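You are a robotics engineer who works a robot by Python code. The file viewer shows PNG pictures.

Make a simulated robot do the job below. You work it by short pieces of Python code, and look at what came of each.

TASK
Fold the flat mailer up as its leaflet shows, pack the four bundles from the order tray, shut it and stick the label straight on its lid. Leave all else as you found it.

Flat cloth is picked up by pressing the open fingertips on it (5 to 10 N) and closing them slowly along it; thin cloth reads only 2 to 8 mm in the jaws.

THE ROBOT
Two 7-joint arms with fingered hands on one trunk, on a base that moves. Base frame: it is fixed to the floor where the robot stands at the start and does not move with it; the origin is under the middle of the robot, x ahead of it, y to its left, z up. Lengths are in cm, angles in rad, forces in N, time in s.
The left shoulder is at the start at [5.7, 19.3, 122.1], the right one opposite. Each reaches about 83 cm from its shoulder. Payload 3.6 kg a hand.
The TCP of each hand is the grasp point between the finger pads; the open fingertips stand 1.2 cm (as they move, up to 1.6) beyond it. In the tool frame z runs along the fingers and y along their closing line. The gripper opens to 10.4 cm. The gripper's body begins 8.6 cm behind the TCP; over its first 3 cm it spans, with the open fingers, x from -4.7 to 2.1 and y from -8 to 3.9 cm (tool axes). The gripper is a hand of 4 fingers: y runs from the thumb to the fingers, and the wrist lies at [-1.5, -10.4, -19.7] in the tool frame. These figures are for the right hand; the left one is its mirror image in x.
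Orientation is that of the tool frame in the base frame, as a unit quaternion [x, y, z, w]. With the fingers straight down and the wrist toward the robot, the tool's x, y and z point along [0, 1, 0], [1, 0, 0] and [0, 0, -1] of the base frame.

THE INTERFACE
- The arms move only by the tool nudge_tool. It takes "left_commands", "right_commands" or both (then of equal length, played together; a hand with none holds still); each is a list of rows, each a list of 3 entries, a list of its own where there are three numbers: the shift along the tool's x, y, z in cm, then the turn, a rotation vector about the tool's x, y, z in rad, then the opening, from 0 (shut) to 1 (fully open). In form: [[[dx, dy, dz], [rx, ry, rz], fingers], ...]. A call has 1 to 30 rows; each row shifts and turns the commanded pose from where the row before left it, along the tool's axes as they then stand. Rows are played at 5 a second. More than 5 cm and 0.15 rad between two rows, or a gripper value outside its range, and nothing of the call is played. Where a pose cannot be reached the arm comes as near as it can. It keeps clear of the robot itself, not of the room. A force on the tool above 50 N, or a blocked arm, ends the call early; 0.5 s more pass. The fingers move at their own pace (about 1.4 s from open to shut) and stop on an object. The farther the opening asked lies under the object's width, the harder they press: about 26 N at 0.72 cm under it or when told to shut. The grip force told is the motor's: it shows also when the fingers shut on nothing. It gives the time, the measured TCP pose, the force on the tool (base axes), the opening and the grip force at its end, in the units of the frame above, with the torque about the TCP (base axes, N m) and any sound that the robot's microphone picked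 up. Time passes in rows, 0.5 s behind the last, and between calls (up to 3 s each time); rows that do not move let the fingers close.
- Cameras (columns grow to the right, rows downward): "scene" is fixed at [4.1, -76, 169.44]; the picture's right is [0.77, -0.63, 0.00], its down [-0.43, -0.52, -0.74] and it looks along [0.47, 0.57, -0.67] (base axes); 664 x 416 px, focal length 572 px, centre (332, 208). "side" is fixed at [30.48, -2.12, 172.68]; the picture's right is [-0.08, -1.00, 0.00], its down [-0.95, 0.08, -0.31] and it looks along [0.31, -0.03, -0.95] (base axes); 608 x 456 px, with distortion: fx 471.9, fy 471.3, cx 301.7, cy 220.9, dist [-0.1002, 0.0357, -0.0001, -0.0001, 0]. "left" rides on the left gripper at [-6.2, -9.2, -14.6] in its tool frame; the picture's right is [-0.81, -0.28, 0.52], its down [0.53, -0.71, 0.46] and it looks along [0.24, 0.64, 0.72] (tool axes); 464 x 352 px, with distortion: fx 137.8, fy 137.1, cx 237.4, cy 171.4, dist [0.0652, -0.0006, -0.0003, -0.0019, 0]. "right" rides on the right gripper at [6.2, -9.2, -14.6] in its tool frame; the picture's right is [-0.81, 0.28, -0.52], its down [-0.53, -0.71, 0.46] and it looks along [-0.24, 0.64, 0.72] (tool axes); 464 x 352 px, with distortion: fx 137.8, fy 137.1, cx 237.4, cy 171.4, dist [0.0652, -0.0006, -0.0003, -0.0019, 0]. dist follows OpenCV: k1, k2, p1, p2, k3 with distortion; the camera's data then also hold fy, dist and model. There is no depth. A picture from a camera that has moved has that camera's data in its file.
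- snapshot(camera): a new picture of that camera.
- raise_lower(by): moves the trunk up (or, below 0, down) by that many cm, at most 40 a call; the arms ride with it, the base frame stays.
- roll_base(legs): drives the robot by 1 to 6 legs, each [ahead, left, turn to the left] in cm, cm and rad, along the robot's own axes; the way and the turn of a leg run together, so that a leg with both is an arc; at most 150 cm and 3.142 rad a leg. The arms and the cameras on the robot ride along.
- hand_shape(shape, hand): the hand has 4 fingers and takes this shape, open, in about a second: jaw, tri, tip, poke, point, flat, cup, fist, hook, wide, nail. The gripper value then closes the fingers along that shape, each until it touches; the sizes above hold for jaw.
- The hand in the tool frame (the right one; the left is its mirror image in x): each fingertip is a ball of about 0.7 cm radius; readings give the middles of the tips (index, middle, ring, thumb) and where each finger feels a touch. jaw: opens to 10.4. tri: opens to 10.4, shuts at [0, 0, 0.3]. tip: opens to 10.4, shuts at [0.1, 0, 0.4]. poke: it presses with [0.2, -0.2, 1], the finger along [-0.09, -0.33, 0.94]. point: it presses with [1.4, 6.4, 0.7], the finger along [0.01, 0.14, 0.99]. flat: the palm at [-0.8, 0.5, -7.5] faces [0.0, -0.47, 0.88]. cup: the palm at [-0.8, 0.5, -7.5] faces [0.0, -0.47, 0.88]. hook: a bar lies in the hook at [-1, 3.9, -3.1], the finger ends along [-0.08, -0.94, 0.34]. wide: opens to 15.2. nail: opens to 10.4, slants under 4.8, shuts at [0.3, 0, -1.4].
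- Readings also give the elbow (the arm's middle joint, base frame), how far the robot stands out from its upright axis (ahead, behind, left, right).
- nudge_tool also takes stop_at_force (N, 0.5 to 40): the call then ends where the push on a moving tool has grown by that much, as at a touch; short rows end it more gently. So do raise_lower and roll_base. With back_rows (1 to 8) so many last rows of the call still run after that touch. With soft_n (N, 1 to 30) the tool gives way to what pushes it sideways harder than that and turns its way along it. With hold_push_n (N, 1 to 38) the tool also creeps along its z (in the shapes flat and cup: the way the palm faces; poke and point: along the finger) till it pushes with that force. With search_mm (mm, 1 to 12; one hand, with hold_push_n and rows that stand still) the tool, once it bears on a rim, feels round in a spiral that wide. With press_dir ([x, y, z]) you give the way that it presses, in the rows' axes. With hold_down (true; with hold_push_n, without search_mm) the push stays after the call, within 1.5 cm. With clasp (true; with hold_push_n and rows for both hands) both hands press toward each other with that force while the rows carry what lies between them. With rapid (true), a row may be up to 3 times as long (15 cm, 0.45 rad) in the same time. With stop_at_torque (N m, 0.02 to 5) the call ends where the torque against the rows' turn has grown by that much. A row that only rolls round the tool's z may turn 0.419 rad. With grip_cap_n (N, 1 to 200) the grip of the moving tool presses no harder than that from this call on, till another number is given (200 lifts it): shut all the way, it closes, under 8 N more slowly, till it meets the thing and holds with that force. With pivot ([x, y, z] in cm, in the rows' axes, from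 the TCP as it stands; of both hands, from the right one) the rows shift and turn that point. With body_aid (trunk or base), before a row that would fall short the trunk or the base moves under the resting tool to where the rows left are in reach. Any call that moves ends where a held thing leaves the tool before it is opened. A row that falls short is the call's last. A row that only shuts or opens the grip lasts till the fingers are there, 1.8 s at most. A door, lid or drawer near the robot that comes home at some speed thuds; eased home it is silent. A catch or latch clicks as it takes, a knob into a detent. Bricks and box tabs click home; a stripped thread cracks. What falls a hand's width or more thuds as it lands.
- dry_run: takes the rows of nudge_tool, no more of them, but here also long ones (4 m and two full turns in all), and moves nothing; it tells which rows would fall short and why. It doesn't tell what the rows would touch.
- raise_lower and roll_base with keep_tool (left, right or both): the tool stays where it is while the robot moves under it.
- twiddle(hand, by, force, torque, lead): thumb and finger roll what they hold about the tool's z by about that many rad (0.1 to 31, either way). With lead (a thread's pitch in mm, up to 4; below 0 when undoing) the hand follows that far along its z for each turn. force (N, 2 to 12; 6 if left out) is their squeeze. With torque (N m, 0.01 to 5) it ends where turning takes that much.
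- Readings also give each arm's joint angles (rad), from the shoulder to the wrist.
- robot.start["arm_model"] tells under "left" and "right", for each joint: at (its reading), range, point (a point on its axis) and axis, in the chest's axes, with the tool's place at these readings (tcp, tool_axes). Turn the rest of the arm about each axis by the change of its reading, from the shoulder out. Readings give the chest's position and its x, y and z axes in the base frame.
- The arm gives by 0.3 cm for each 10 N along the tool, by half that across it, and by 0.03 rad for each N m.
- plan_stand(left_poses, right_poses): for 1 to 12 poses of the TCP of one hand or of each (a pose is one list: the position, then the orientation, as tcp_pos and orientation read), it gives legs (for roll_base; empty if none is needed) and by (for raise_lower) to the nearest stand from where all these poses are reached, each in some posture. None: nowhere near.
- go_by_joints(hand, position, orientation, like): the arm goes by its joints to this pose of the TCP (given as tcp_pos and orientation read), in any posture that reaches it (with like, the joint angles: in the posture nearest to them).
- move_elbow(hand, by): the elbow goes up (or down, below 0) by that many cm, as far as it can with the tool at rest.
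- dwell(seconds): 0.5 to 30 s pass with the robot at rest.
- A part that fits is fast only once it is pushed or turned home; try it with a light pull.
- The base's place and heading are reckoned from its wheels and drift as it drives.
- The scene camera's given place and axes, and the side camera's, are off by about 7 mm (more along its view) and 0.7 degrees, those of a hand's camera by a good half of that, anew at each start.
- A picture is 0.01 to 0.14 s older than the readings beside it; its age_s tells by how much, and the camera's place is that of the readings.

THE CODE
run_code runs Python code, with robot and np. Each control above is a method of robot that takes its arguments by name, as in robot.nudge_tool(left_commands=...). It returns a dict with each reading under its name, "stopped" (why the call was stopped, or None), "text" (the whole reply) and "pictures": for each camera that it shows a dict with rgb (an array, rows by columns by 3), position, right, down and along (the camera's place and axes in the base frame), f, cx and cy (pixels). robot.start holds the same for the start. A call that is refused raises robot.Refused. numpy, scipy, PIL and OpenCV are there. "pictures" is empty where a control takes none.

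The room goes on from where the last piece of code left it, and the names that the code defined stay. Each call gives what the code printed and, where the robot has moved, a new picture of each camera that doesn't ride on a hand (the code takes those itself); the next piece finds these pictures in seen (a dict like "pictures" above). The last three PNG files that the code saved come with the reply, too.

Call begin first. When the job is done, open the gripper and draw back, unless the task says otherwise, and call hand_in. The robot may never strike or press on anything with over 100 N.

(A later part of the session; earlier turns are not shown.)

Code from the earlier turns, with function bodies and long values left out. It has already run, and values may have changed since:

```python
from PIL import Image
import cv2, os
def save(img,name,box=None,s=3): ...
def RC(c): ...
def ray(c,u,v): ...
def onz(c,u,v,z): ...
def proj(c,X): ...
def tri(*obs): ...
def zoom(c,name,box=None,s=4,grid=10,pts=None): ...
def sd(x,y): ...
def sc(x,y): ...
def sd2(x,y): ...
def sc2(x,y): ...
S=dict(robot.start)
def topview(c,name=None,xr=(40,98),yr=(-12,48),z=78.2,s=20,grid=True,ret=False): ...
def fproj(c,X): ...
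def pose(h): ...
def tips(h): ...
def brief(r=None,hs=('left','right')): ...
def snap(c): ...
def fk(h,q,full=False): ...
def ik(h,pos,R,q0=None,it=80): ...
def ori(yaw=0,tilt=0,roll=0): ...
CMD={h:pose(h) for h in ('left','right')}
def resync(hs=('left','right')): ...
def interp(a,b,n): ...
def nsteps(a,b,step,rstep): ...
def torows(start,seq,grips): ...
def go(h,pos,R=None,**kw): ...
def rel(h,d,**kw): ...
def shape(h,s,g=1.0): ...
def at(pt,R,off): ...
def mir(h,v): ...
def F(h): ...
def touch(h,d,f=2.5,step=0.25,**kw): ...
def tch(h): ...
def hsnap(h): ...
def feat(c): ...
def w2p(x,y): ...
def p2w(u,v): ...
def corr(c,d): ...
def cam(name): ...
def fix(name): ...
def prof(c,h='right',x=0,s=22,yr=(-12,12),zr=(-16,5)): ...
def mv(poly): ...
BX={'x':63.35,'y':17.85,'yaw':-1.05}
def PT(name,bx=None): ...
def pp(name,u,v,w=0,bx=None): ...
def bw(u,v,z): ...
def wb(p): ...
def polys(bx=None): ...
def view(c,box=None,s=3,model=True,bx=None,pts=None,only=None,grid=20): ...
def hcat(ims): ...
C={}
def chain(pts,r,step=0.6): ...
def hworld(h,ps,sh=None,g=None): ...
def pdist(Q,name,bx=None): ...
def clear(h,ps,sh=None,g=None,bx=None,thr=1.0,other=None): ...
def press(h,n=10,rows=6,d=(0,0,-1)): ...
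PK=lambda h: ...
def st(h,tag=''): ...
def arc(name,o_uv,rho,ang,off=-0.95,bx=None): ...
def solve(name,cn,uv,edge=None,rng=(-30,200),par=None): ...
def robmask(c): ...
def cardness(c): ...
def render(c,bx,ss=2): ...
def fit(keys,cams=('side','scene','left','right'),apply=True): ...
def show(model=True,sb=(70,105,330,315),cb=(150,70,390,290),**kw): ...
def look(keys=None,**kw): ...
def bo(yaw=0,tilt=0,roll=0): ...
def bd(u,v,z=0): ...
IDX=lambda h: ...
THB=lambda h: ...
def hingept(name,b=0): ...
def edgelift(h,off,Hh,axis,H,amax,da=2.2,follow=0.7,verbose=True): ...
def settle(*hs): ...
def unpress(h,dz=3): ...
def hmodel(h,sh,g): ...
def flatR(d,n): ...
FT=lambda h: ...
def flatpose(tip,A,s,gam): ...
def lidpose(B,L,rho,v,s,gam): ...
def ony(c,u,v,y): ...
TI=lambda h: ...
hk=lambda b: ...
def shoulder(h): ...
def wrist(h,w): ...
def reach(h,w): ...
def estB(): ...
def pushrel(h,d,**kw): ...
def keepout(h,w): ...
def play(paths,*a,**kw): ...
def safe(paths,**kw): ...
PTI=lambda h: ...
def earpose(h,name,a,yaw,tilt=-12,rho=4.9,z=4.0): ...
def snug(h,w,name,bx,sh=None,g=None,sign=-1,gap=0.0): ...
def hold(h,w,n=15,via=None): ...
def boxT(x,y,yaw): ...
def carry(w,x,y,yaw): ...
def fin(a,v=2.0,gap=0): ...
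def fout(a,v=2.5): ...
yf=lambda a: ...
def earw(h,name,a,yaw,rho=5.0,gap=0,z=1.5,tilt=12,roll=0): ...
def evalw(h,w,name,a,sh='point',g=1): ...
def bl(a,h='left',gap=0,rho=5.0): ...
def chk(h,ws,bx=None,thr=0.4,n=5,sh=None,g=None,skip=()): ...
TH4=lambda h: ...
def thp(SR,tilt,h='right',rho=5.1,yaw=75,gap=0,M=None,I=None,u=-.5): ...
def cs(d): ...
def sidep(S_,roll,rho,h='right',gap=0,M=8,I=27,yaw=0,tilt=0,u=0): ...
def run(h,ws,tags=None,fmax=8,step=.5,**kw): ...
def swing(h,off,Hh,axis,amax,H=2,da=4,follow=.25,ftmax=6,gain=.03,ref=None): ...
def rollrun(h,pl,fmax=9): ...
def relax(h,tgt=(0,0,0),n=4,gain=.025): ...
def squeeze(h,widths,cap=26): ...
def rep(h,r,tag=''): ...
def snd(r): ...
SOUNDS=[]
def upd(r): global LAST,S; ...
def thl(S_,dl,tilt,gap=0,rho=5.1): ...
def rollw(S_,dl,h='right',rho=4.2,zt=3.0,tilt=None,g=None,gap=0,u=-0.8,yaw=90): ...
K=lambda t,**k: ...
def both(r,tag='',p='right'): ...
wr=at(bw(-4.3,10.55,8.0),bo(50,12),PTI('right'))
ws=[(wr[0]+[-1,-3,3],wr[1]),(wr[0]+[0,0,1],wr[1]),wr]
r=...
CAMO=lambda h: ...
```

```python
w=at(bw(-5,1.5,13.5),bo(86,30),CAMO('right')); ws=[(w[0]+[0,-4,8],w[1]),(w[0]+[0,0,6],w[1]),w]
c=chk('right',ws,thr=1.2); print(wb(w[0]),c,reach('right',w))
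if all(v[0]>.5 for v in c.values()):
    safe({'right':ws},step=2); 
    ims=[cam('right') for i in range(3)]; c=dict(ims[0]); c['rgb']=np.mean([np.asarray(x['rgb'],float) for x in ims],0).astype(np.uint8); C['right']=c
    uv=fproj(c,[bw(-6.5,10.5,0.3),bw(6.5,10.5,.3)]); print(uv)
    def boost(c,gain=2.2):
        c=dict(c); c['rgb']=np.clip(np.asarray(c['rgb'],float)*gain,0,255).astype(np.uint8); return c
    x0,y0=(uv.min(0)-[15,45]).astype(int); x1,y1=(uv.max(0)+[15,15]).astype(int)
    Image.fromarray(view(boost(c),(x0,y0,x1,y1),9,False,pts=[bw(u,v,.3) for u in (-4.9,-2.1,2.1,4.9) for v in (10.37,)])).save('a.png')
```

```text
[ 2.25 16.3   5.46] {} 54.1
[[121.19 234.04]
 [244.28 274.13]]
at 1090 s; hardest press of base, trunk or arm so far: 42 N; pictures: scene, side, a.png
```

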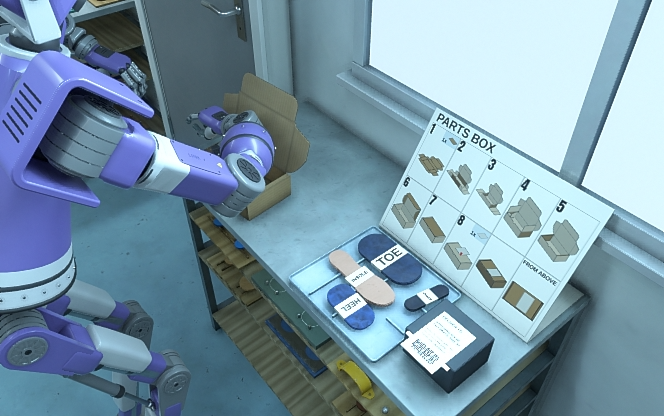

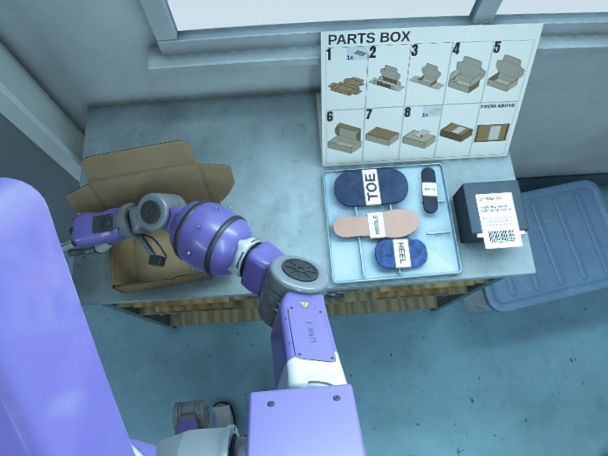

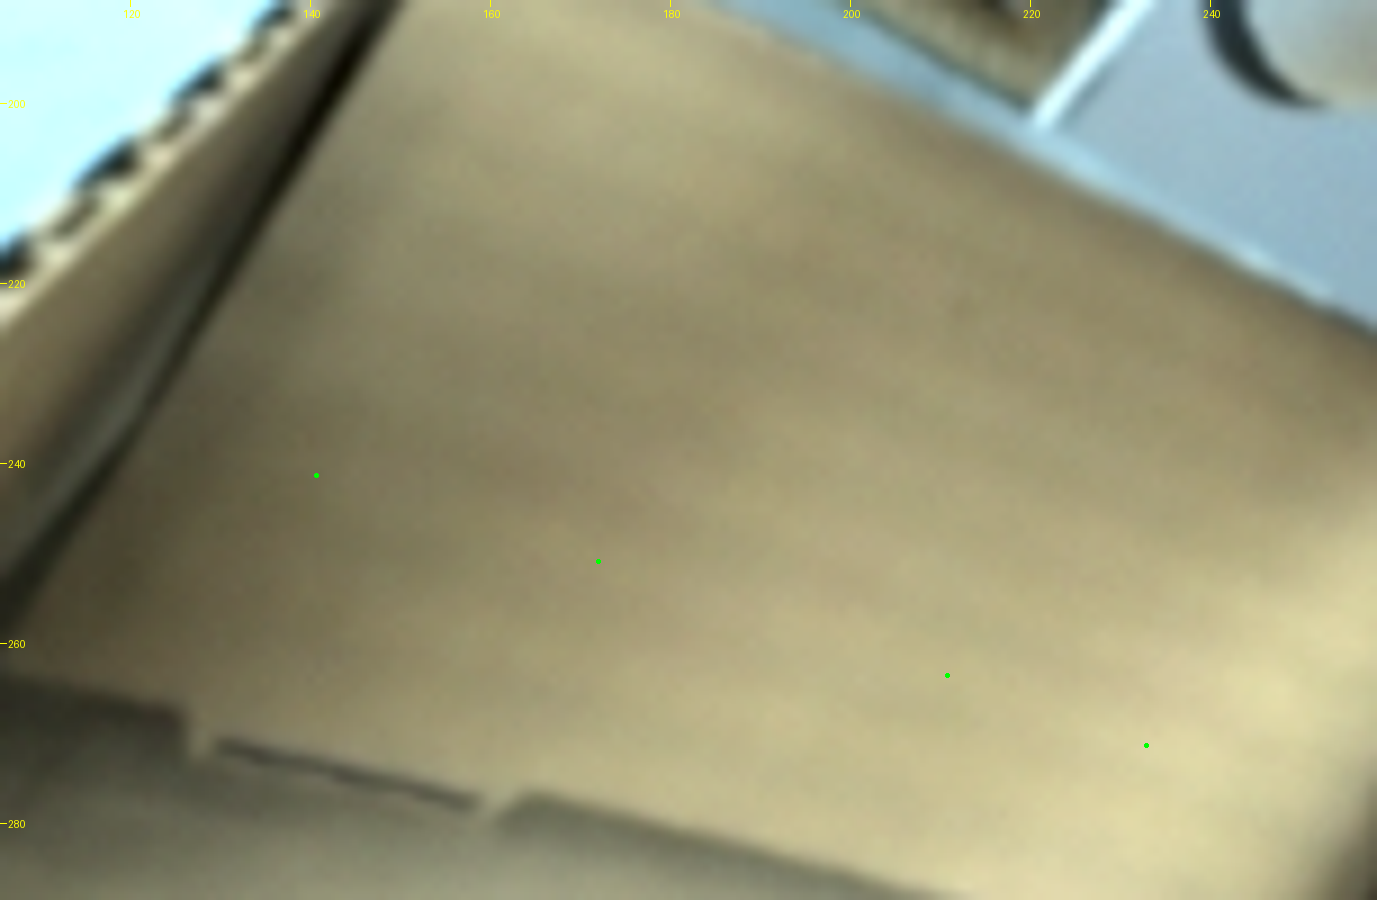

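```python
for n in ('side','scene','left'): C[n]=cam(n)
Image.fromarray(view(boost(C['right'],1.8),(60,130,330,352),4.5,True,only=['base','IL','SL','F'])).save('a.png')
Image.fromarray(hcat([view(boost(seen_prev,1.3) if False else C['side'],(90,190,250,310),5.5,False),view(C['scene'],(220,150,320,240),7.3,False)])).save('b.png')
```

```text
at 1090 s; hardest press of base, trunk or arm so far: 42 N; pictures: a.png, b.png
```

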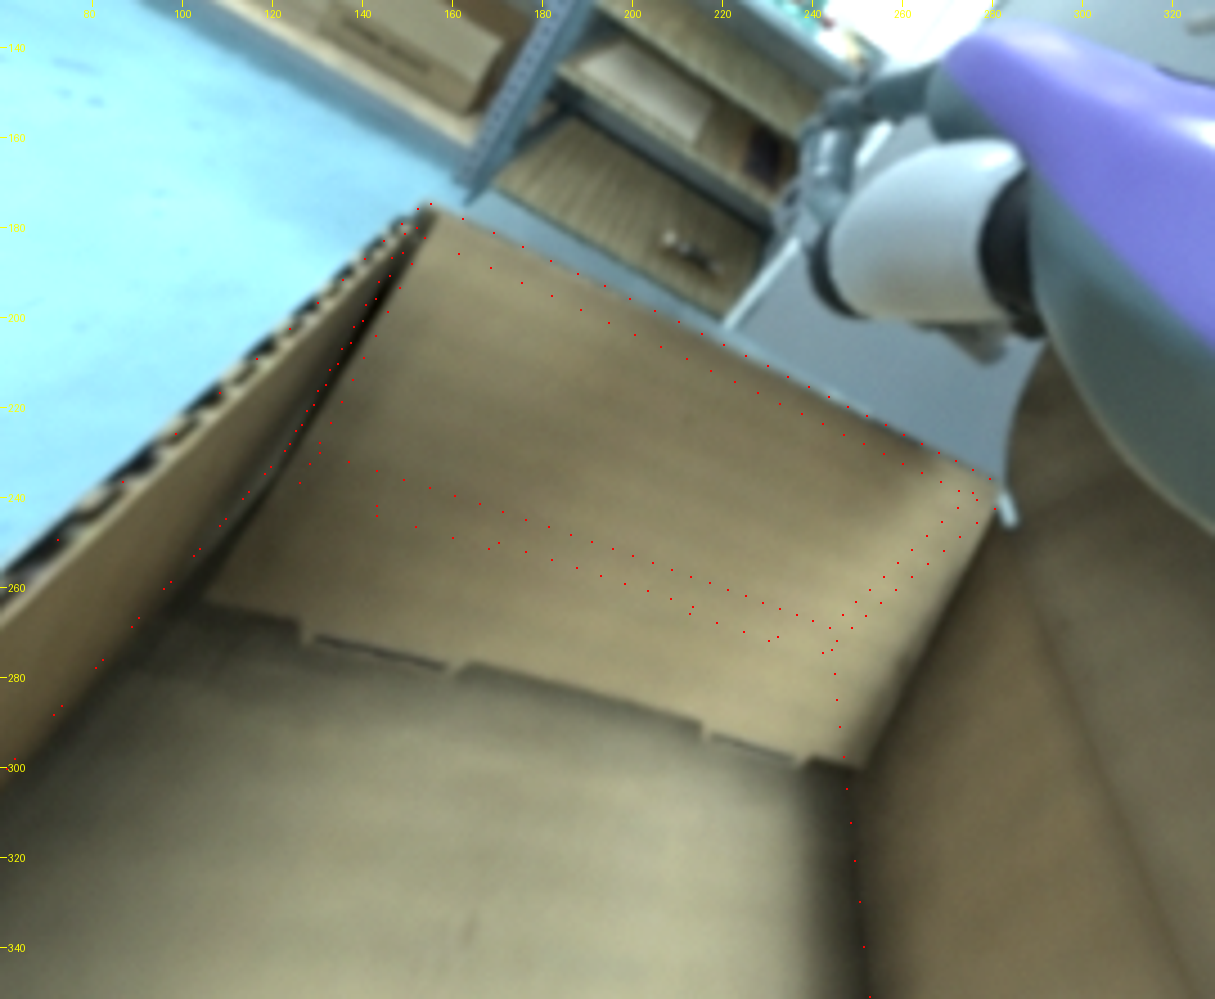

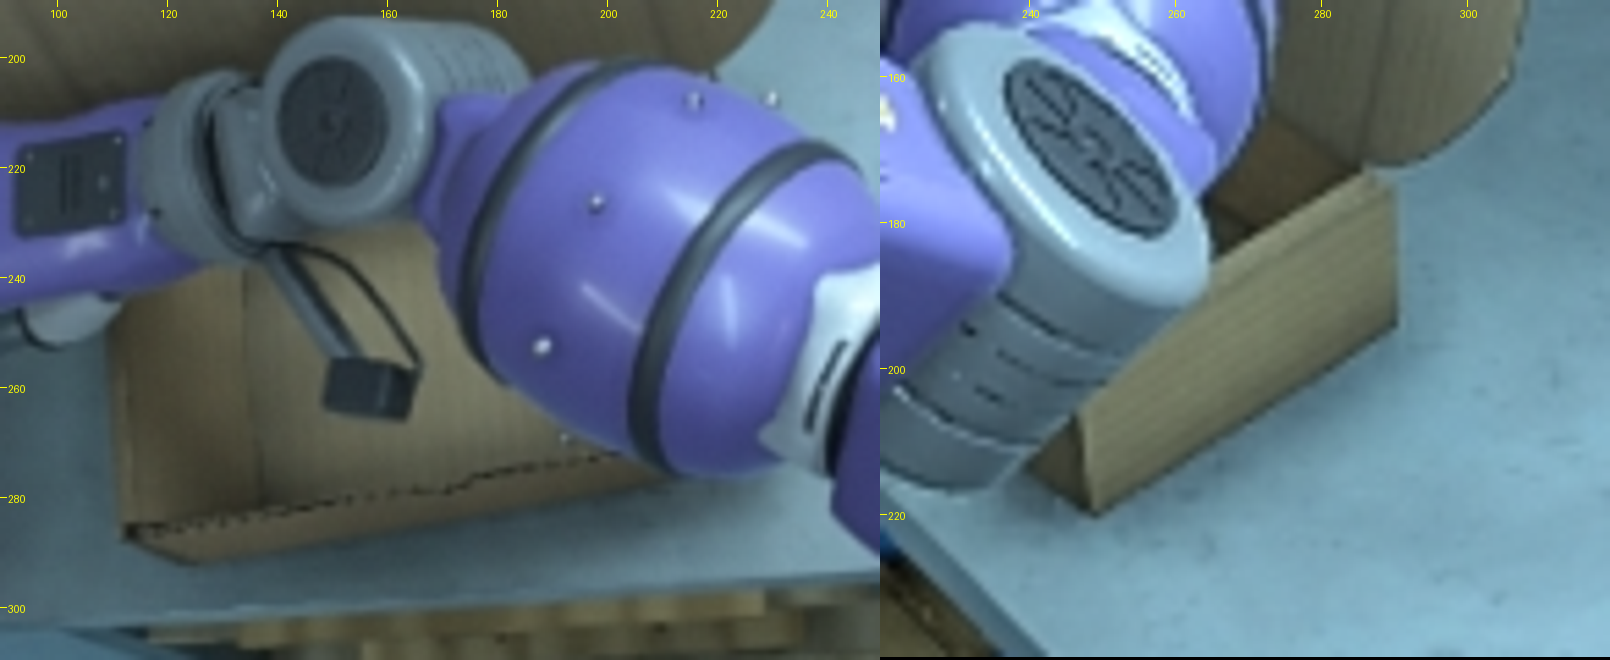

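```python
BX.update(ML=65,IL=88,SL=89)
safe({'right':[(w[0]+[0,0,7],w[1]),(np.array([50,8,92.]),ori(70,20)),(np.array([52,-16,92.]),ori(45,10))]},step=2.5)
shape('left','point')
w=at(bw(-5,-1.5,13.5),bo(-86,30),CAMO('left')); ws=[(w[0]+[-2,12,9],w[1]),(w[0]+[0,0,6],w[1]),w]
c=chk('left',ws,thr=1.2); print(wb(w[0]),c,reach('left',w))
def avg(n,k=1):
    return cam(n)
if all(v[0]>.5 for v in c.values()):
    safe({'left':ws},step=2.5); c=C['left']=cam('left')
    Image.fromarray(view(boost(c,1.8),(160,150,420,320),6,False,pts=[bw(u,v,.3) for u in (-4.9,-2.1,2.1,4.9) for v in (-10.37,)])).save('a.png')
```

```text
[  2.25 -16.3    5.46] {} 49.3
at 1102 s; hardest press of base, trunk or arm so far: 42 N; pictures: scene, side, a.png
```

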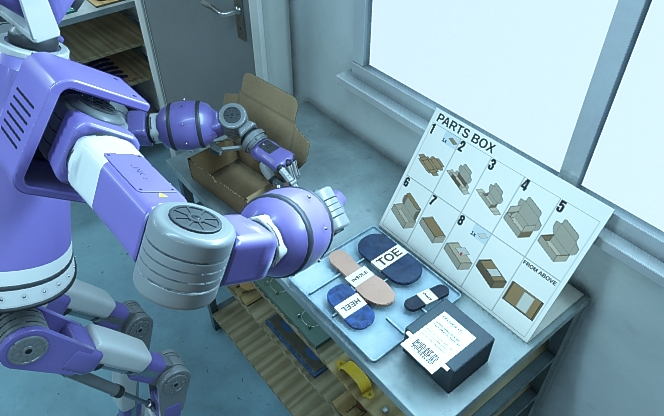

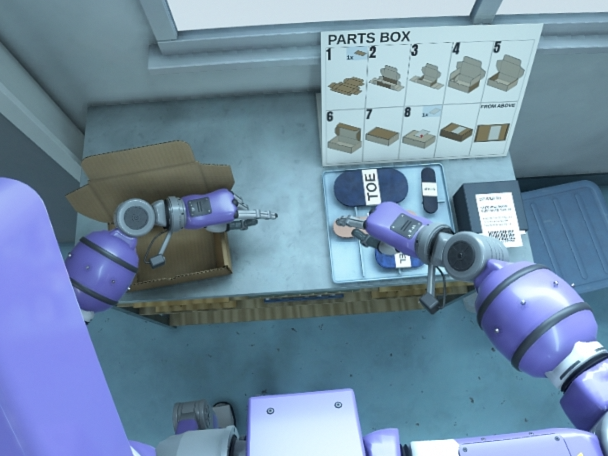

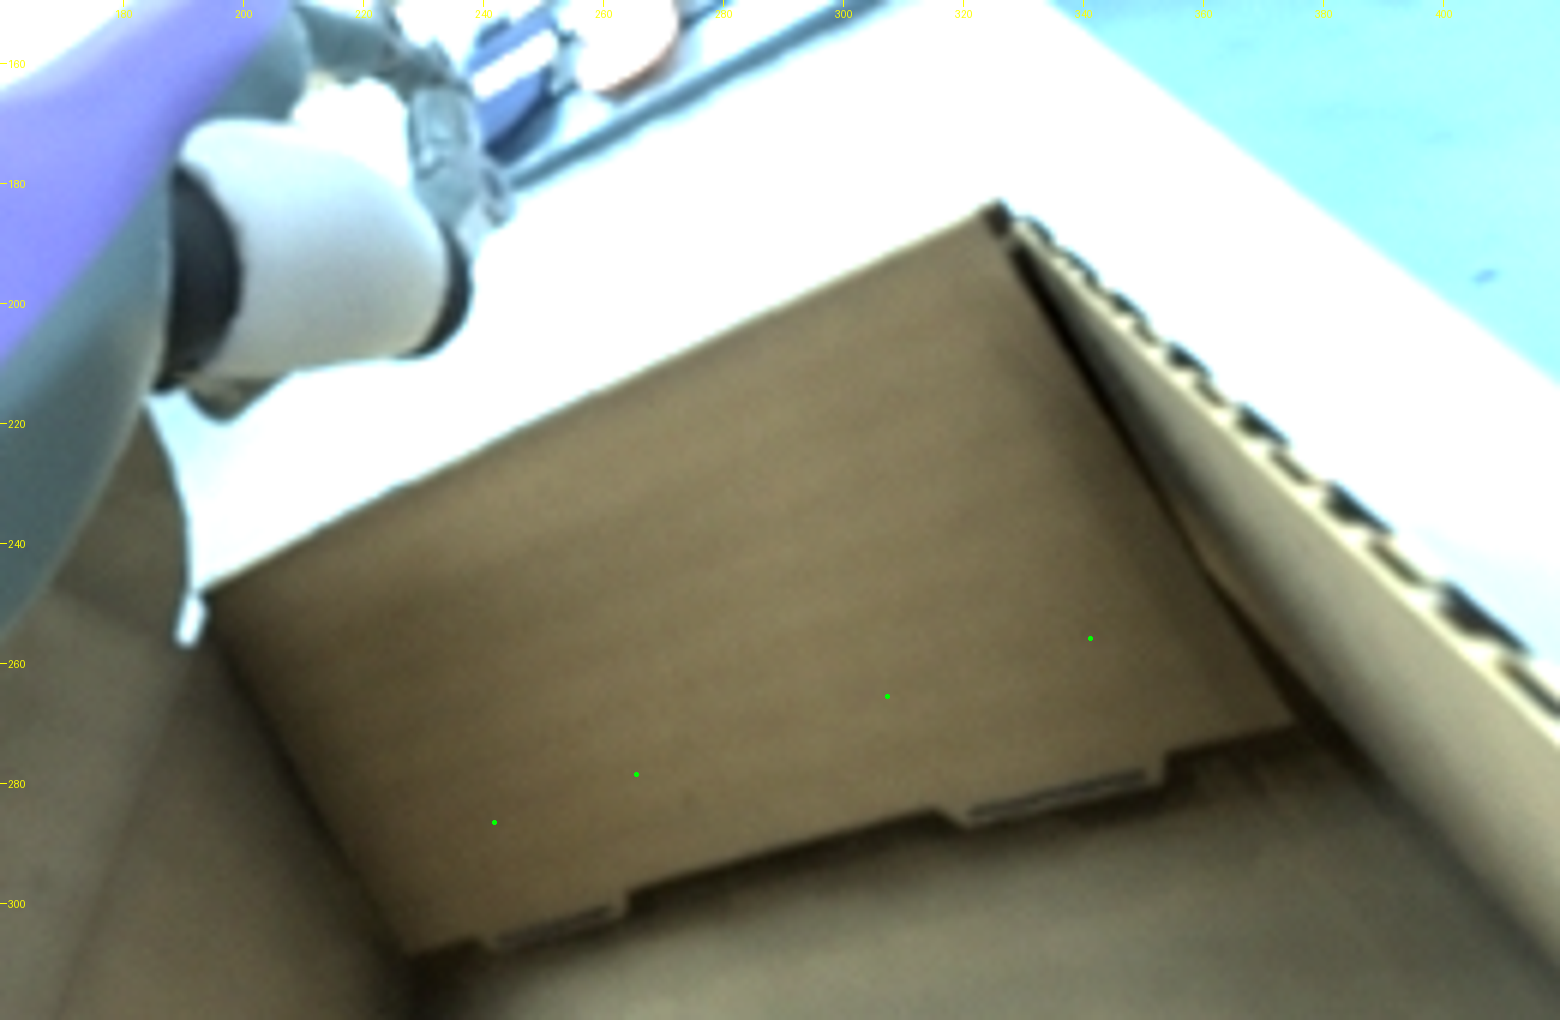

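```python
V=[C['left']]
for (u,v,z,yaw,tilt) in ((-5,-6.0,13.5,-86,22),(-5.5,5.5,12.2,-86,38)):
    w=at(bw(u,v,z),bo(yaw,tilt),CAMO('left')); ws=[(CMD['left'][0]+[0,0,3],CMD['left'][1]),(w[0]+[0,0,3],w[1]),w]
    c=chk('left',ws,thr=1.2); print(wb(w[0]),c,reach('left',w))
    if all(v[0]>.4 for v in c.values()):
        safe({'left':ws},step=2); V.append(cam('left'))
BX.update(SR=87,MR=65,IR=100)
for i,c in enumerate(V[1:]):
    uv=fproj(c,[pp('IR',u,v,-.15) for u in (-6.4,6.4) for v in (-18,-25)]); x0,y0=(uv.min(0)-[12,14]).astype(int); x1,y1=(uv.max(0)+[12,14]).astype(int)
    Image.fromarray(view(boost(c,1.8),(x0,y0,x1,y1),min(9,1500/(x1-x0)),False,grid=10)).save('ab'[i]+'.png'); print(x0,y0,min(9,1500/(x1-x0)))
```

```text
[  2.16 -19.53   3.41] {} 51.4
[  1.82 -10.27   6.36] {} 49.1
142 200 4.88599348534202
196 148 9
at 1106 s; hardest press of base, trunk or arm so far: 42 N; pictures: scene, side, a.png, b.png
```

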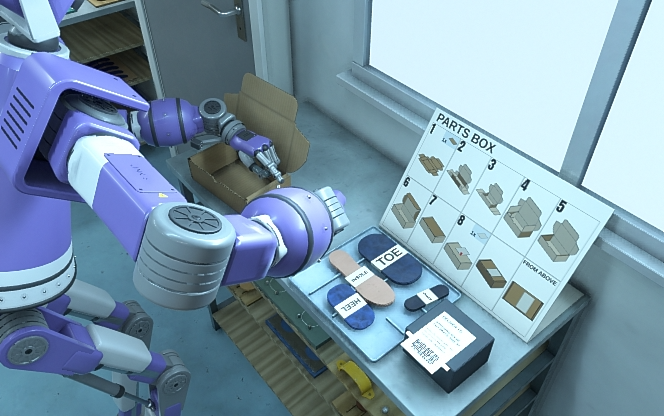

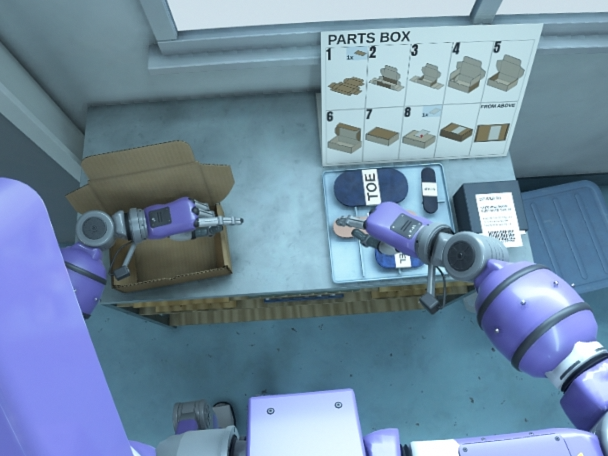

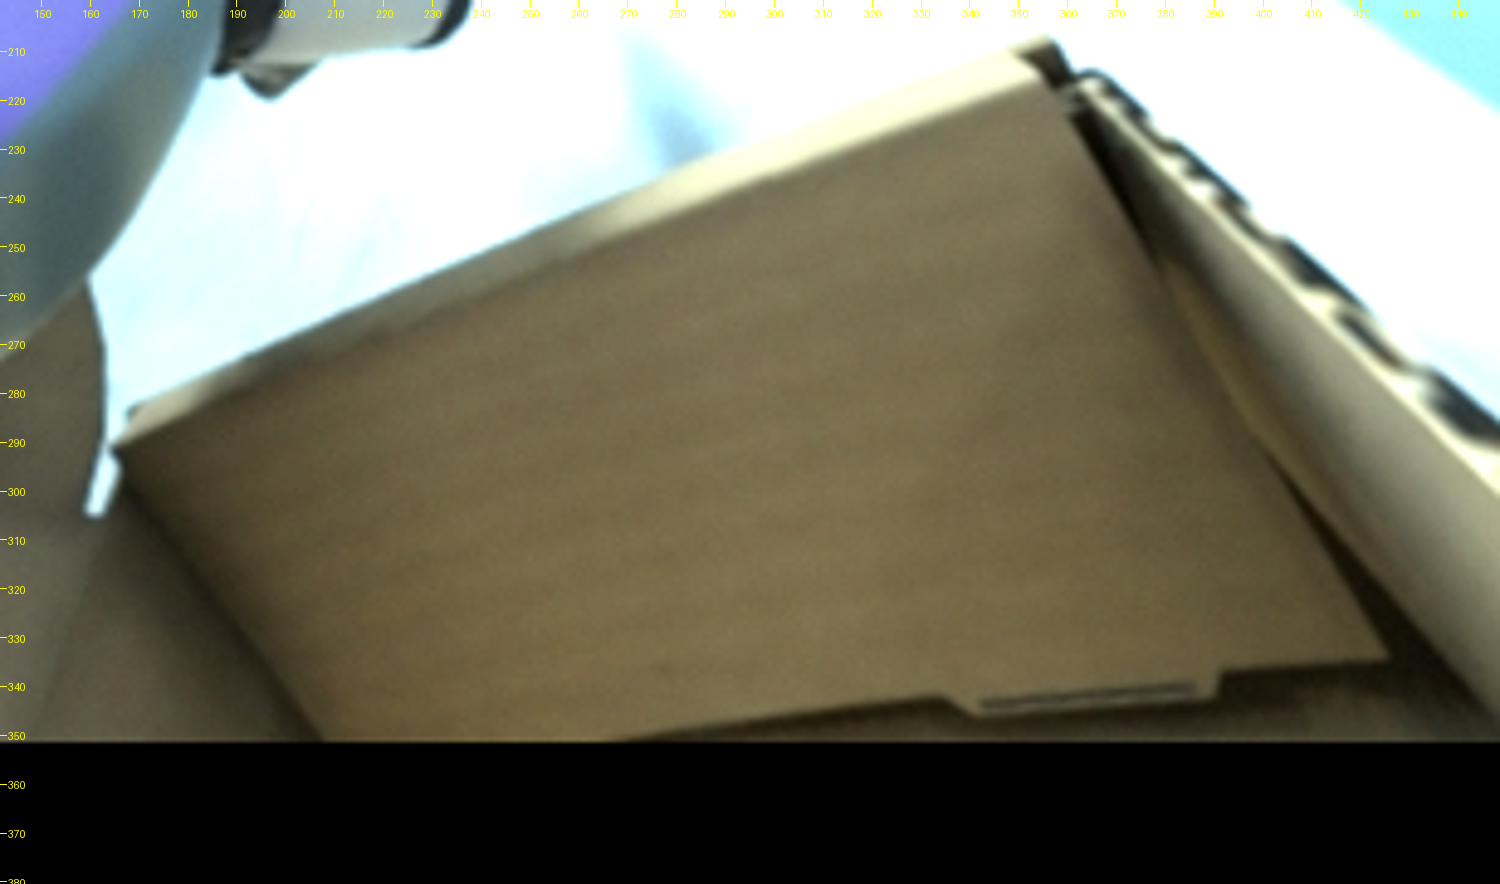

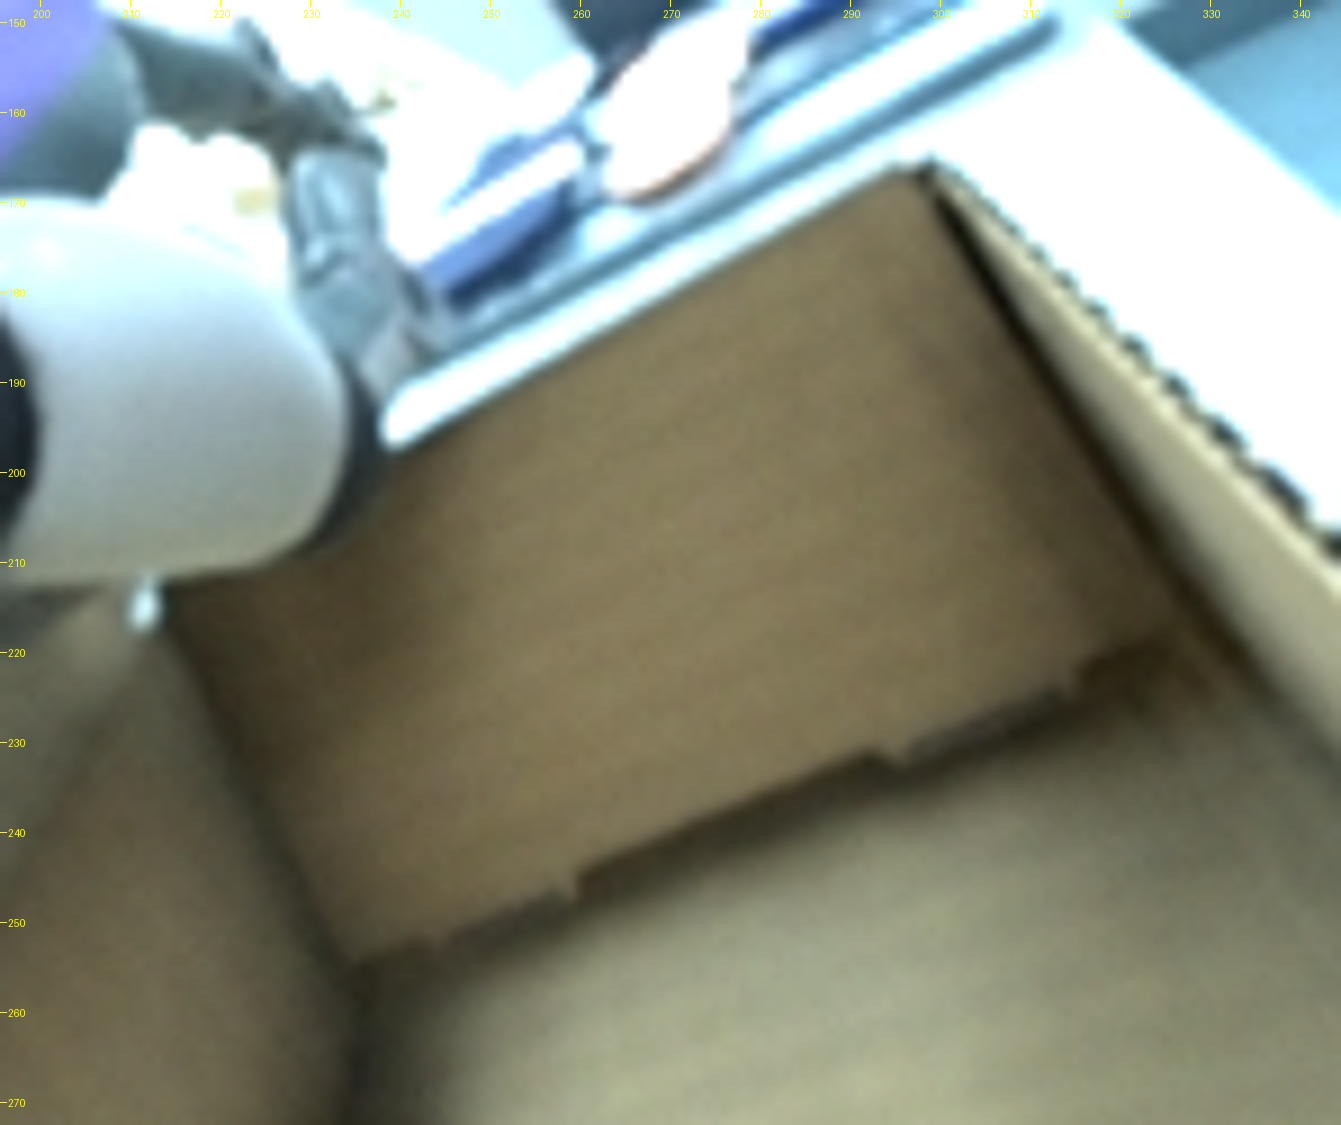

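```python
Z=[((160,150),6),((142,200),4.886),((196,148),9)]
def px(i,p): return np.array(Z[i][0])+np.array(p)/Z[i][1]-.5
def tri2(obs):
    A=np.zeros((3,3));b=np.zeros(3);rs=[]
    for c,uv in obs:
        k,d=K(c); n=cv2.undistortPoints(np.array([[uv]],float),k,np.array(d))[0,0]; r=RC(c).T@np.array([n[0],n[1],1]); r/=np.linalg.norm(r); o=np.array(c['position'])
        M=np.eye(3)-np.outer(r,r); A+=M;b+=M@o; rs.append((M,o))
    X=np.linalg.solve(A,b); return X,[round(float(np.linalg.norm(M@(X-o))),2) for M,o in rs]
pts={'botfront':[(1297,720),(1390,660),(1165,632)],'tablowF':[(1165,783),(1218,697),(1075,695)],'tablowB':[(965,826),(975,716),(895,768)],'rootF':[(1167,752),(1221,670),(1080,668)],'rootB':[(932,807),(945,695),(872,750)],'topfront':[(987,222),(1043,76),(897,168)],'topback':[(200,597),(112,450),(162,592)],'botback':[(405,955),None,(355,962)],'Ftop':[(1020,217),(1090,72),(932,160)],'SRtop':[(998,202),(1050,38),None]}
for k,ps in pts.items():
    X,e=tri2([(V[i],px(i,p)) for i,p in enumerate(ps) if p]); print(k,np.round(wb(X),2),e)
```

```text
botfront [-6.08 -8.62  1.22] [0.12, 0.12, 0.24]
tablowF [-4.72 -8.52  0.91] [0.05, 0.07, 0.09]
tablowB [-2.47 -8.54  0.85] [0.07, 0.07, 0.13]
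rootF [-4.91 -8.64  1.12] [0.04, 0.04, 0.07]
rootB [-2.3  -8.65  1.11] [0.03, 0.08, 0.09]
topfront [ -6.45 -10.88   6.76] [0.13, 0.13, 0.16]
topback [  6.26 -10.93   6.68] [0.06, 0.08, 0.04]
botback [ 5.78 -8.56  1.27] [0.03, 0.03]
Ftop [ -6.79 -10.87   6.63] [0.11, 0.12, 0.12]
SRtop [ -6.9  -11.64   6.21] [0.06, 0.06]
at 1106 s; hardest press of base, trunk or arm so far: 42 N; pictures: none, as the robot has not moved
```

```python
safe({'left':[(CMD['left'][0]+[0,0,5],CMD['left'][1]),(bw(-1,3,13),bo(-80,5))]},step=2)
shape('left','jaw'); play({'left':[CMD['left']]},grip=.15,quiet=True,hold=3); print(S['left_fingertips'])
shape('right','tip'); play({'right':[CMD['right']]},grip=.42,quiet=True,hold=2); print(S['right_fingertips'])
for n in ('side','scene','left','right'): C[n]=cam(n)
fit(['x','y','yaw','Lid'],cams=('side','scene'),apply=False)
wl=(bw(-0.3,1.0,1.5),bo(-82,0)); print(cs(clear('left',wl,thr=1.2)))
safe({'left':[(wl[0]+[0,0,9],wl[1]),(wl[0]+[0,0,1.2],wl[1])]},step=2); settle('left'); go('left',*wl,quiet=True); press('left',12,8); st('left')
h='right'; w=(bw(-1.8,-10.8,5.4),bo(90,0)); ws=[(bw(-2,-18,13),bo(75,0)),(w[0]+[0,0,4],w[1]),w]
c=chk(h,ws,thr=.7); print(c)
safe({h:ws},step=2); settle(h); rep(h,LAST); look(sb=(50,105,310,315))
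```

```text
[[-0.64, 1.38, 0.43], [1.05, 1.39, 0.34], [2.75, 1.49, 0.21], [-0.02, -1.48, 0.31]]
[[0.06, 2.74, 0.39], [-0.97, -0.43, -4.67], [-2.51, -0.64, -5.67], [-0.09, -2.84, 0.3]]
fit {'x': 57.36, 'y': 22.8, 'yaw': 5.47, 'Lid': -19.69} +- [0.06 0.07 0.36 0.34]
{'base-mid': 0.1, 'base-thumb': 0.3, 'base-index': 0.1, 'table-mid': 0.4, 'table-thumb': 0.6, 'table-index': 0.4}
 L tcp [56.96 23.86 77.49] F [-1.2  1.8 12.9] idx [56.63 22.24 77.12] th [56.56 25.52 77.2 ] [[56.39, 22.22, 76.32], [57.94, 22.74, 76.38], None, [56.16, 25.6, 76.3]]
{'HH index/index': (1.7, 2), 'MR-mid': (0.6, 2), 'IR-mid': (0.6, 2)}
 z 5.62 F [-0.3  1.  -0.3] w 4.30 g 0.0 [] []
at 1124 s; hardest press of base, trunk or arm so far: 42 N; pictures: scene, side, a.png, b.png
```

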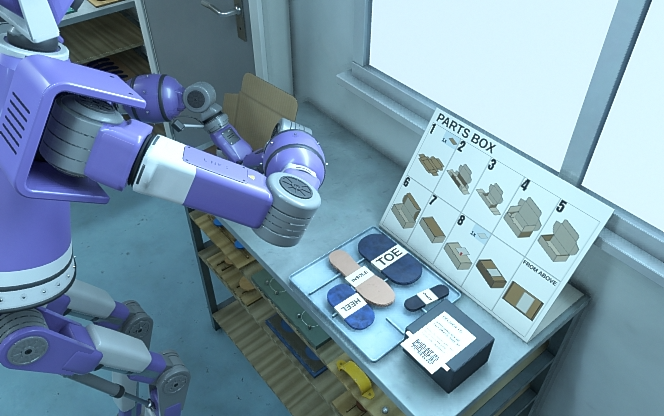

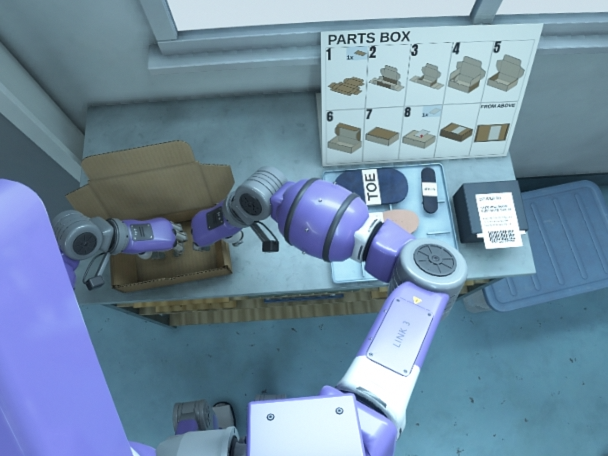

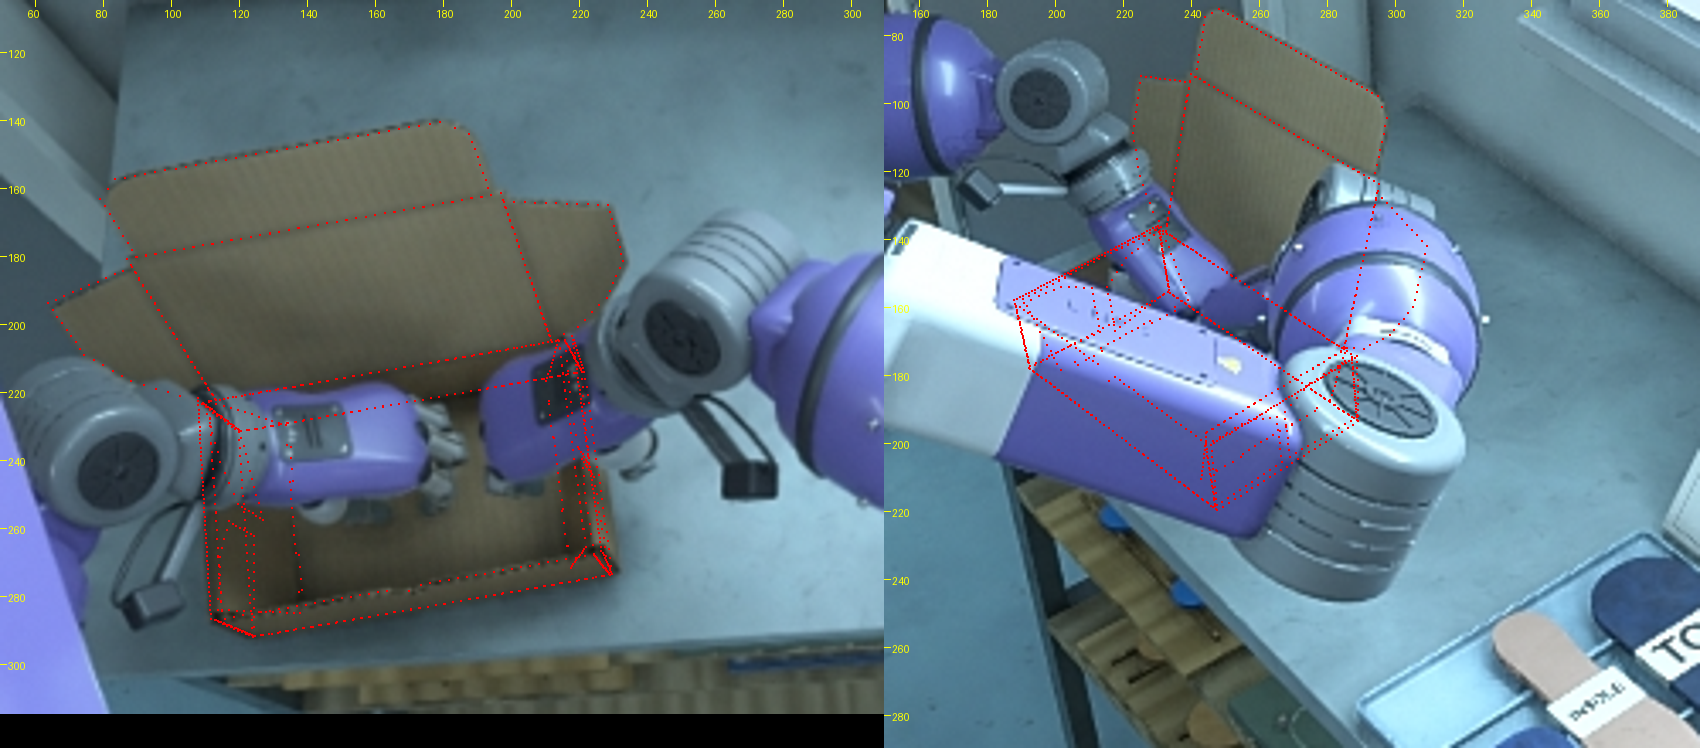

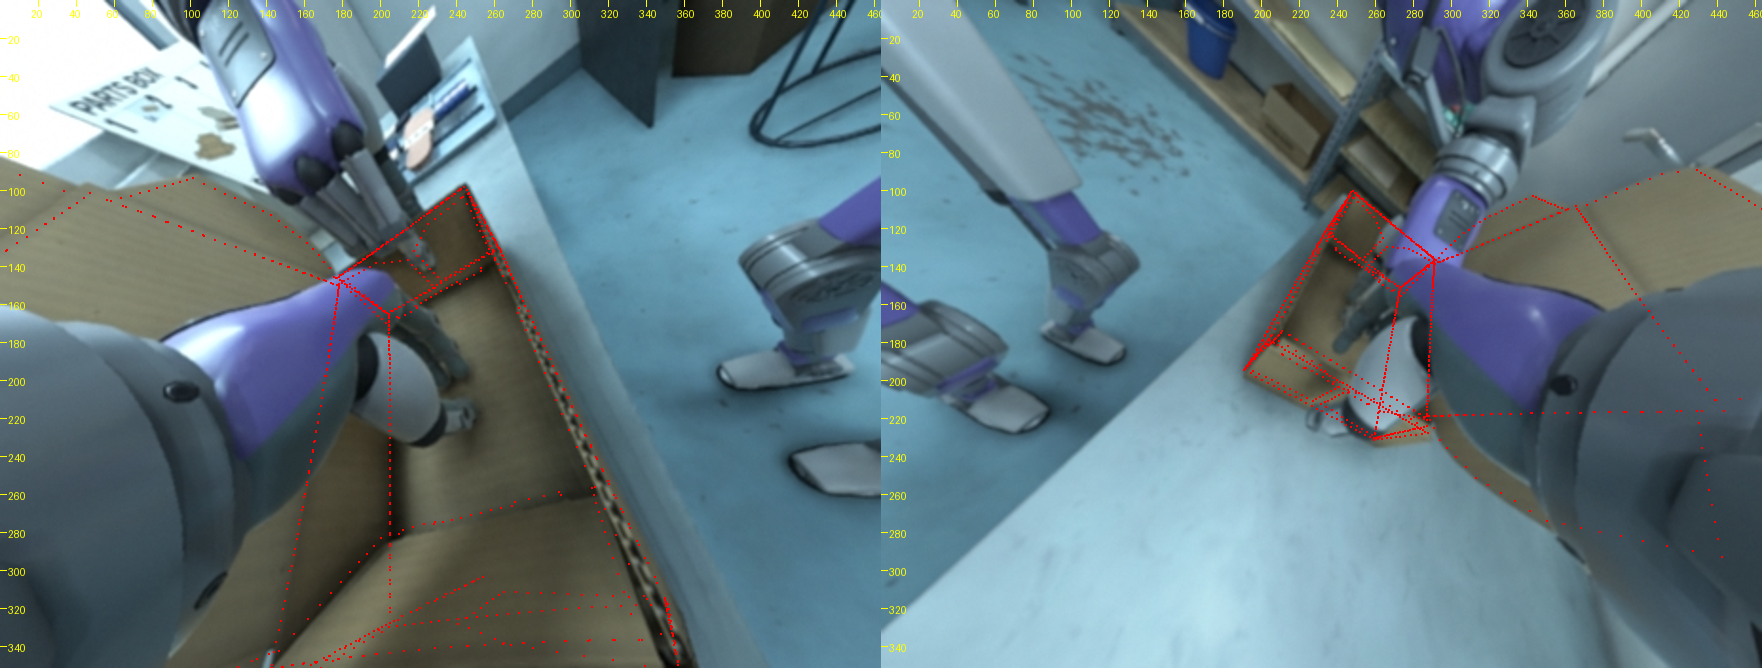

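```python
def rp(h,r,tag=''):
    print(tag,'tcp',np.round(wb(pose(h)[0])[1:],2),'F',F(h),'w %.2f'%S[h+'_gripper_width'],'g',S[h+'_grasp_force'],[None if a is None else np.round(wb(a)[1:],2).tolist() for a in (tch(h) or [])],'mid',S[h+'_fingertips'][1],snd(r))
for i in range(10):
    r=rel(h,[0,0,-.15],hold=1,quiet=True)
    if F(h)[2]>1.8 or any(a is not None for a in (tch(h) or [])): break
rp(h,r,'touch')
r=play({h:[(CMD[h][0]+bd(0,-.3,.1),CMD[h][1])]},grip=0,hold=7,quiet=True,grip_cap_n=12); rp(h,r,'pinch')
def pushdown(h,fmax,lat=0,n=25,dz=.15):
    s=1 if h=='right' else -1
    for i in range(n):
        f=F(h); e=f+bd(0,s*lat); r=pushrel(h,np.array([np.clip(e[0]*.015,-.06,.06),np.clip(e[1]*.015,-.06,.06),-dz])); rp(h,r,i)
        if SOUNDS or r['stopped'] or F(h)[2]>fmax: break
pushdown(h,22,lat=1.5)
C['left']=cam('left'); C['right']=cam('right')
Image.fromarray(hcat([view(boost(C['left'],1.6),(170,80,280,180),8,False),view(boost(C['right'],1.3),(170,140,310,260),6.4,False)])).save('a.png')
```

```text
touch tcp [-10.9    3.92] F [ 1.1 -0.3  0.7] w 4.30 g 0.1 [] mid [-0.97, -0.43, -4.67] []
pinch tcp [-11.27   4.18] F [ 0.8 -3.5 -0.3] w 1.10 g 11.9 [[-11.28, 4.0], None, None, [-12.17, 3.82]] mid [-0.91, -0.32, -5.44] []
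0 tcp [-11.42   4.01] F [-1.6 -4.5  3.3] w 1.15 g 11.8 [[-11.47, 3.84], None, None, [-12.3, 3.72]] mid [-0.79, -0.15, -5.75] []
1 tcp [-11.42   3.98] F [-1.2 -4.5  5.8] w 1.16 g 11.8 [[-11.39, 3.81], None, None, [-12.3, 3.78]] mid [-0.79, -0.15, -5.75] []
2 tcp [-11.4    4.03] F [-0.3 -5.8  5.4] w 1.16 g 12.0 [[-11.39, 3.88], None, None, [-12.35, 3.89]] mid [-0.79, -0.15, -5.75] []
3 tcp [-11.45   3.95] F [-1.1 -5.1  9.9] w 1.18 g 12.0 [[-11.38, 3.69], None, None, [-12.22, 3.77]] mid [-0.79, -0.15, -5.75] []
4 tcp [-11.49   3.92] F [-0.6 -4.4  9.9] w 1.18 g 12.4 [[-11.4, 3.7], None, None, [-12.25, 3.73]] mid [-0.79, -0.15, -5.75] []
5 tcp [-11.44   3.64] F [-0.5 -3.9 10.3] w 1.19 g 11.3 [[-11.29, 3.48], None, None, [-12.24, 3.4]] mid [-0.79, -0.15, -5.75] []
6 tcp [-11.42   3.69] F [-0.3 -4.3 12.4] w 1.20 g 11.9 [[-11.36, 3.48], [-11.44, 6.95], None, [-12.21, 3.47]] mid [-0.79, -0.15, -5.75] []
7 tcp [-11.42   3.67] F [-1.  -4.3 13.2] w 1.20 g 11.9 [[-11.32, 3.53], [-11.49, 6.87], None, [-12.22, 3.49]] mid [-0.86, -0.18, -5.96] []
8 tcp [-11.45   3.49] F [-0.6 -3.5 16.3] w 1.20 g 11.6 [[-11.39, 3.28], [-11.58, 6.83], None, [-12.29, 3.23]] mid [-0.81, -0.11, -5.86] []
9 tcp [-11.45   3.47] F [-0.6 -4.9 16.7] w 1.20 g 12.3 [[-11.32, 3.24], [-11.57, 6.69], None, [-12.21, 3.28]] mid [-0.81, -0.11, -5.86] []
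10 tcp [-11.44   3.42] F [-0.4 -1.1 18.6] w 1.21 g 12.0 [[-11.39, 3.17], [-11.49, 6.79], None, [-12.27, 3.27]] mid [-0.81, -0.13, -5.95] []
11 tcp [-11.41   3.32] F [-1.4 -0.9 20.2] w 1.16 g 11.9 [[-11.39, 3.09], [-11.53, 6.83], None, [-12.37, 3.07]] mid [-0.79, -0.08, -6.09] []
12 tcp [-11.4    3.29] F [-0.2 -1.  23.7] w 1.15 g 12.0 [[-11.4, 3.16], [-11.6, 6.77], None, [-12.44, 3.04]] mid [-0.79, -0.08, -6.09] []
at 1138 s; hardest press of base, trunk or arm so far: 42 N; pictures: scene, side, a.png
```

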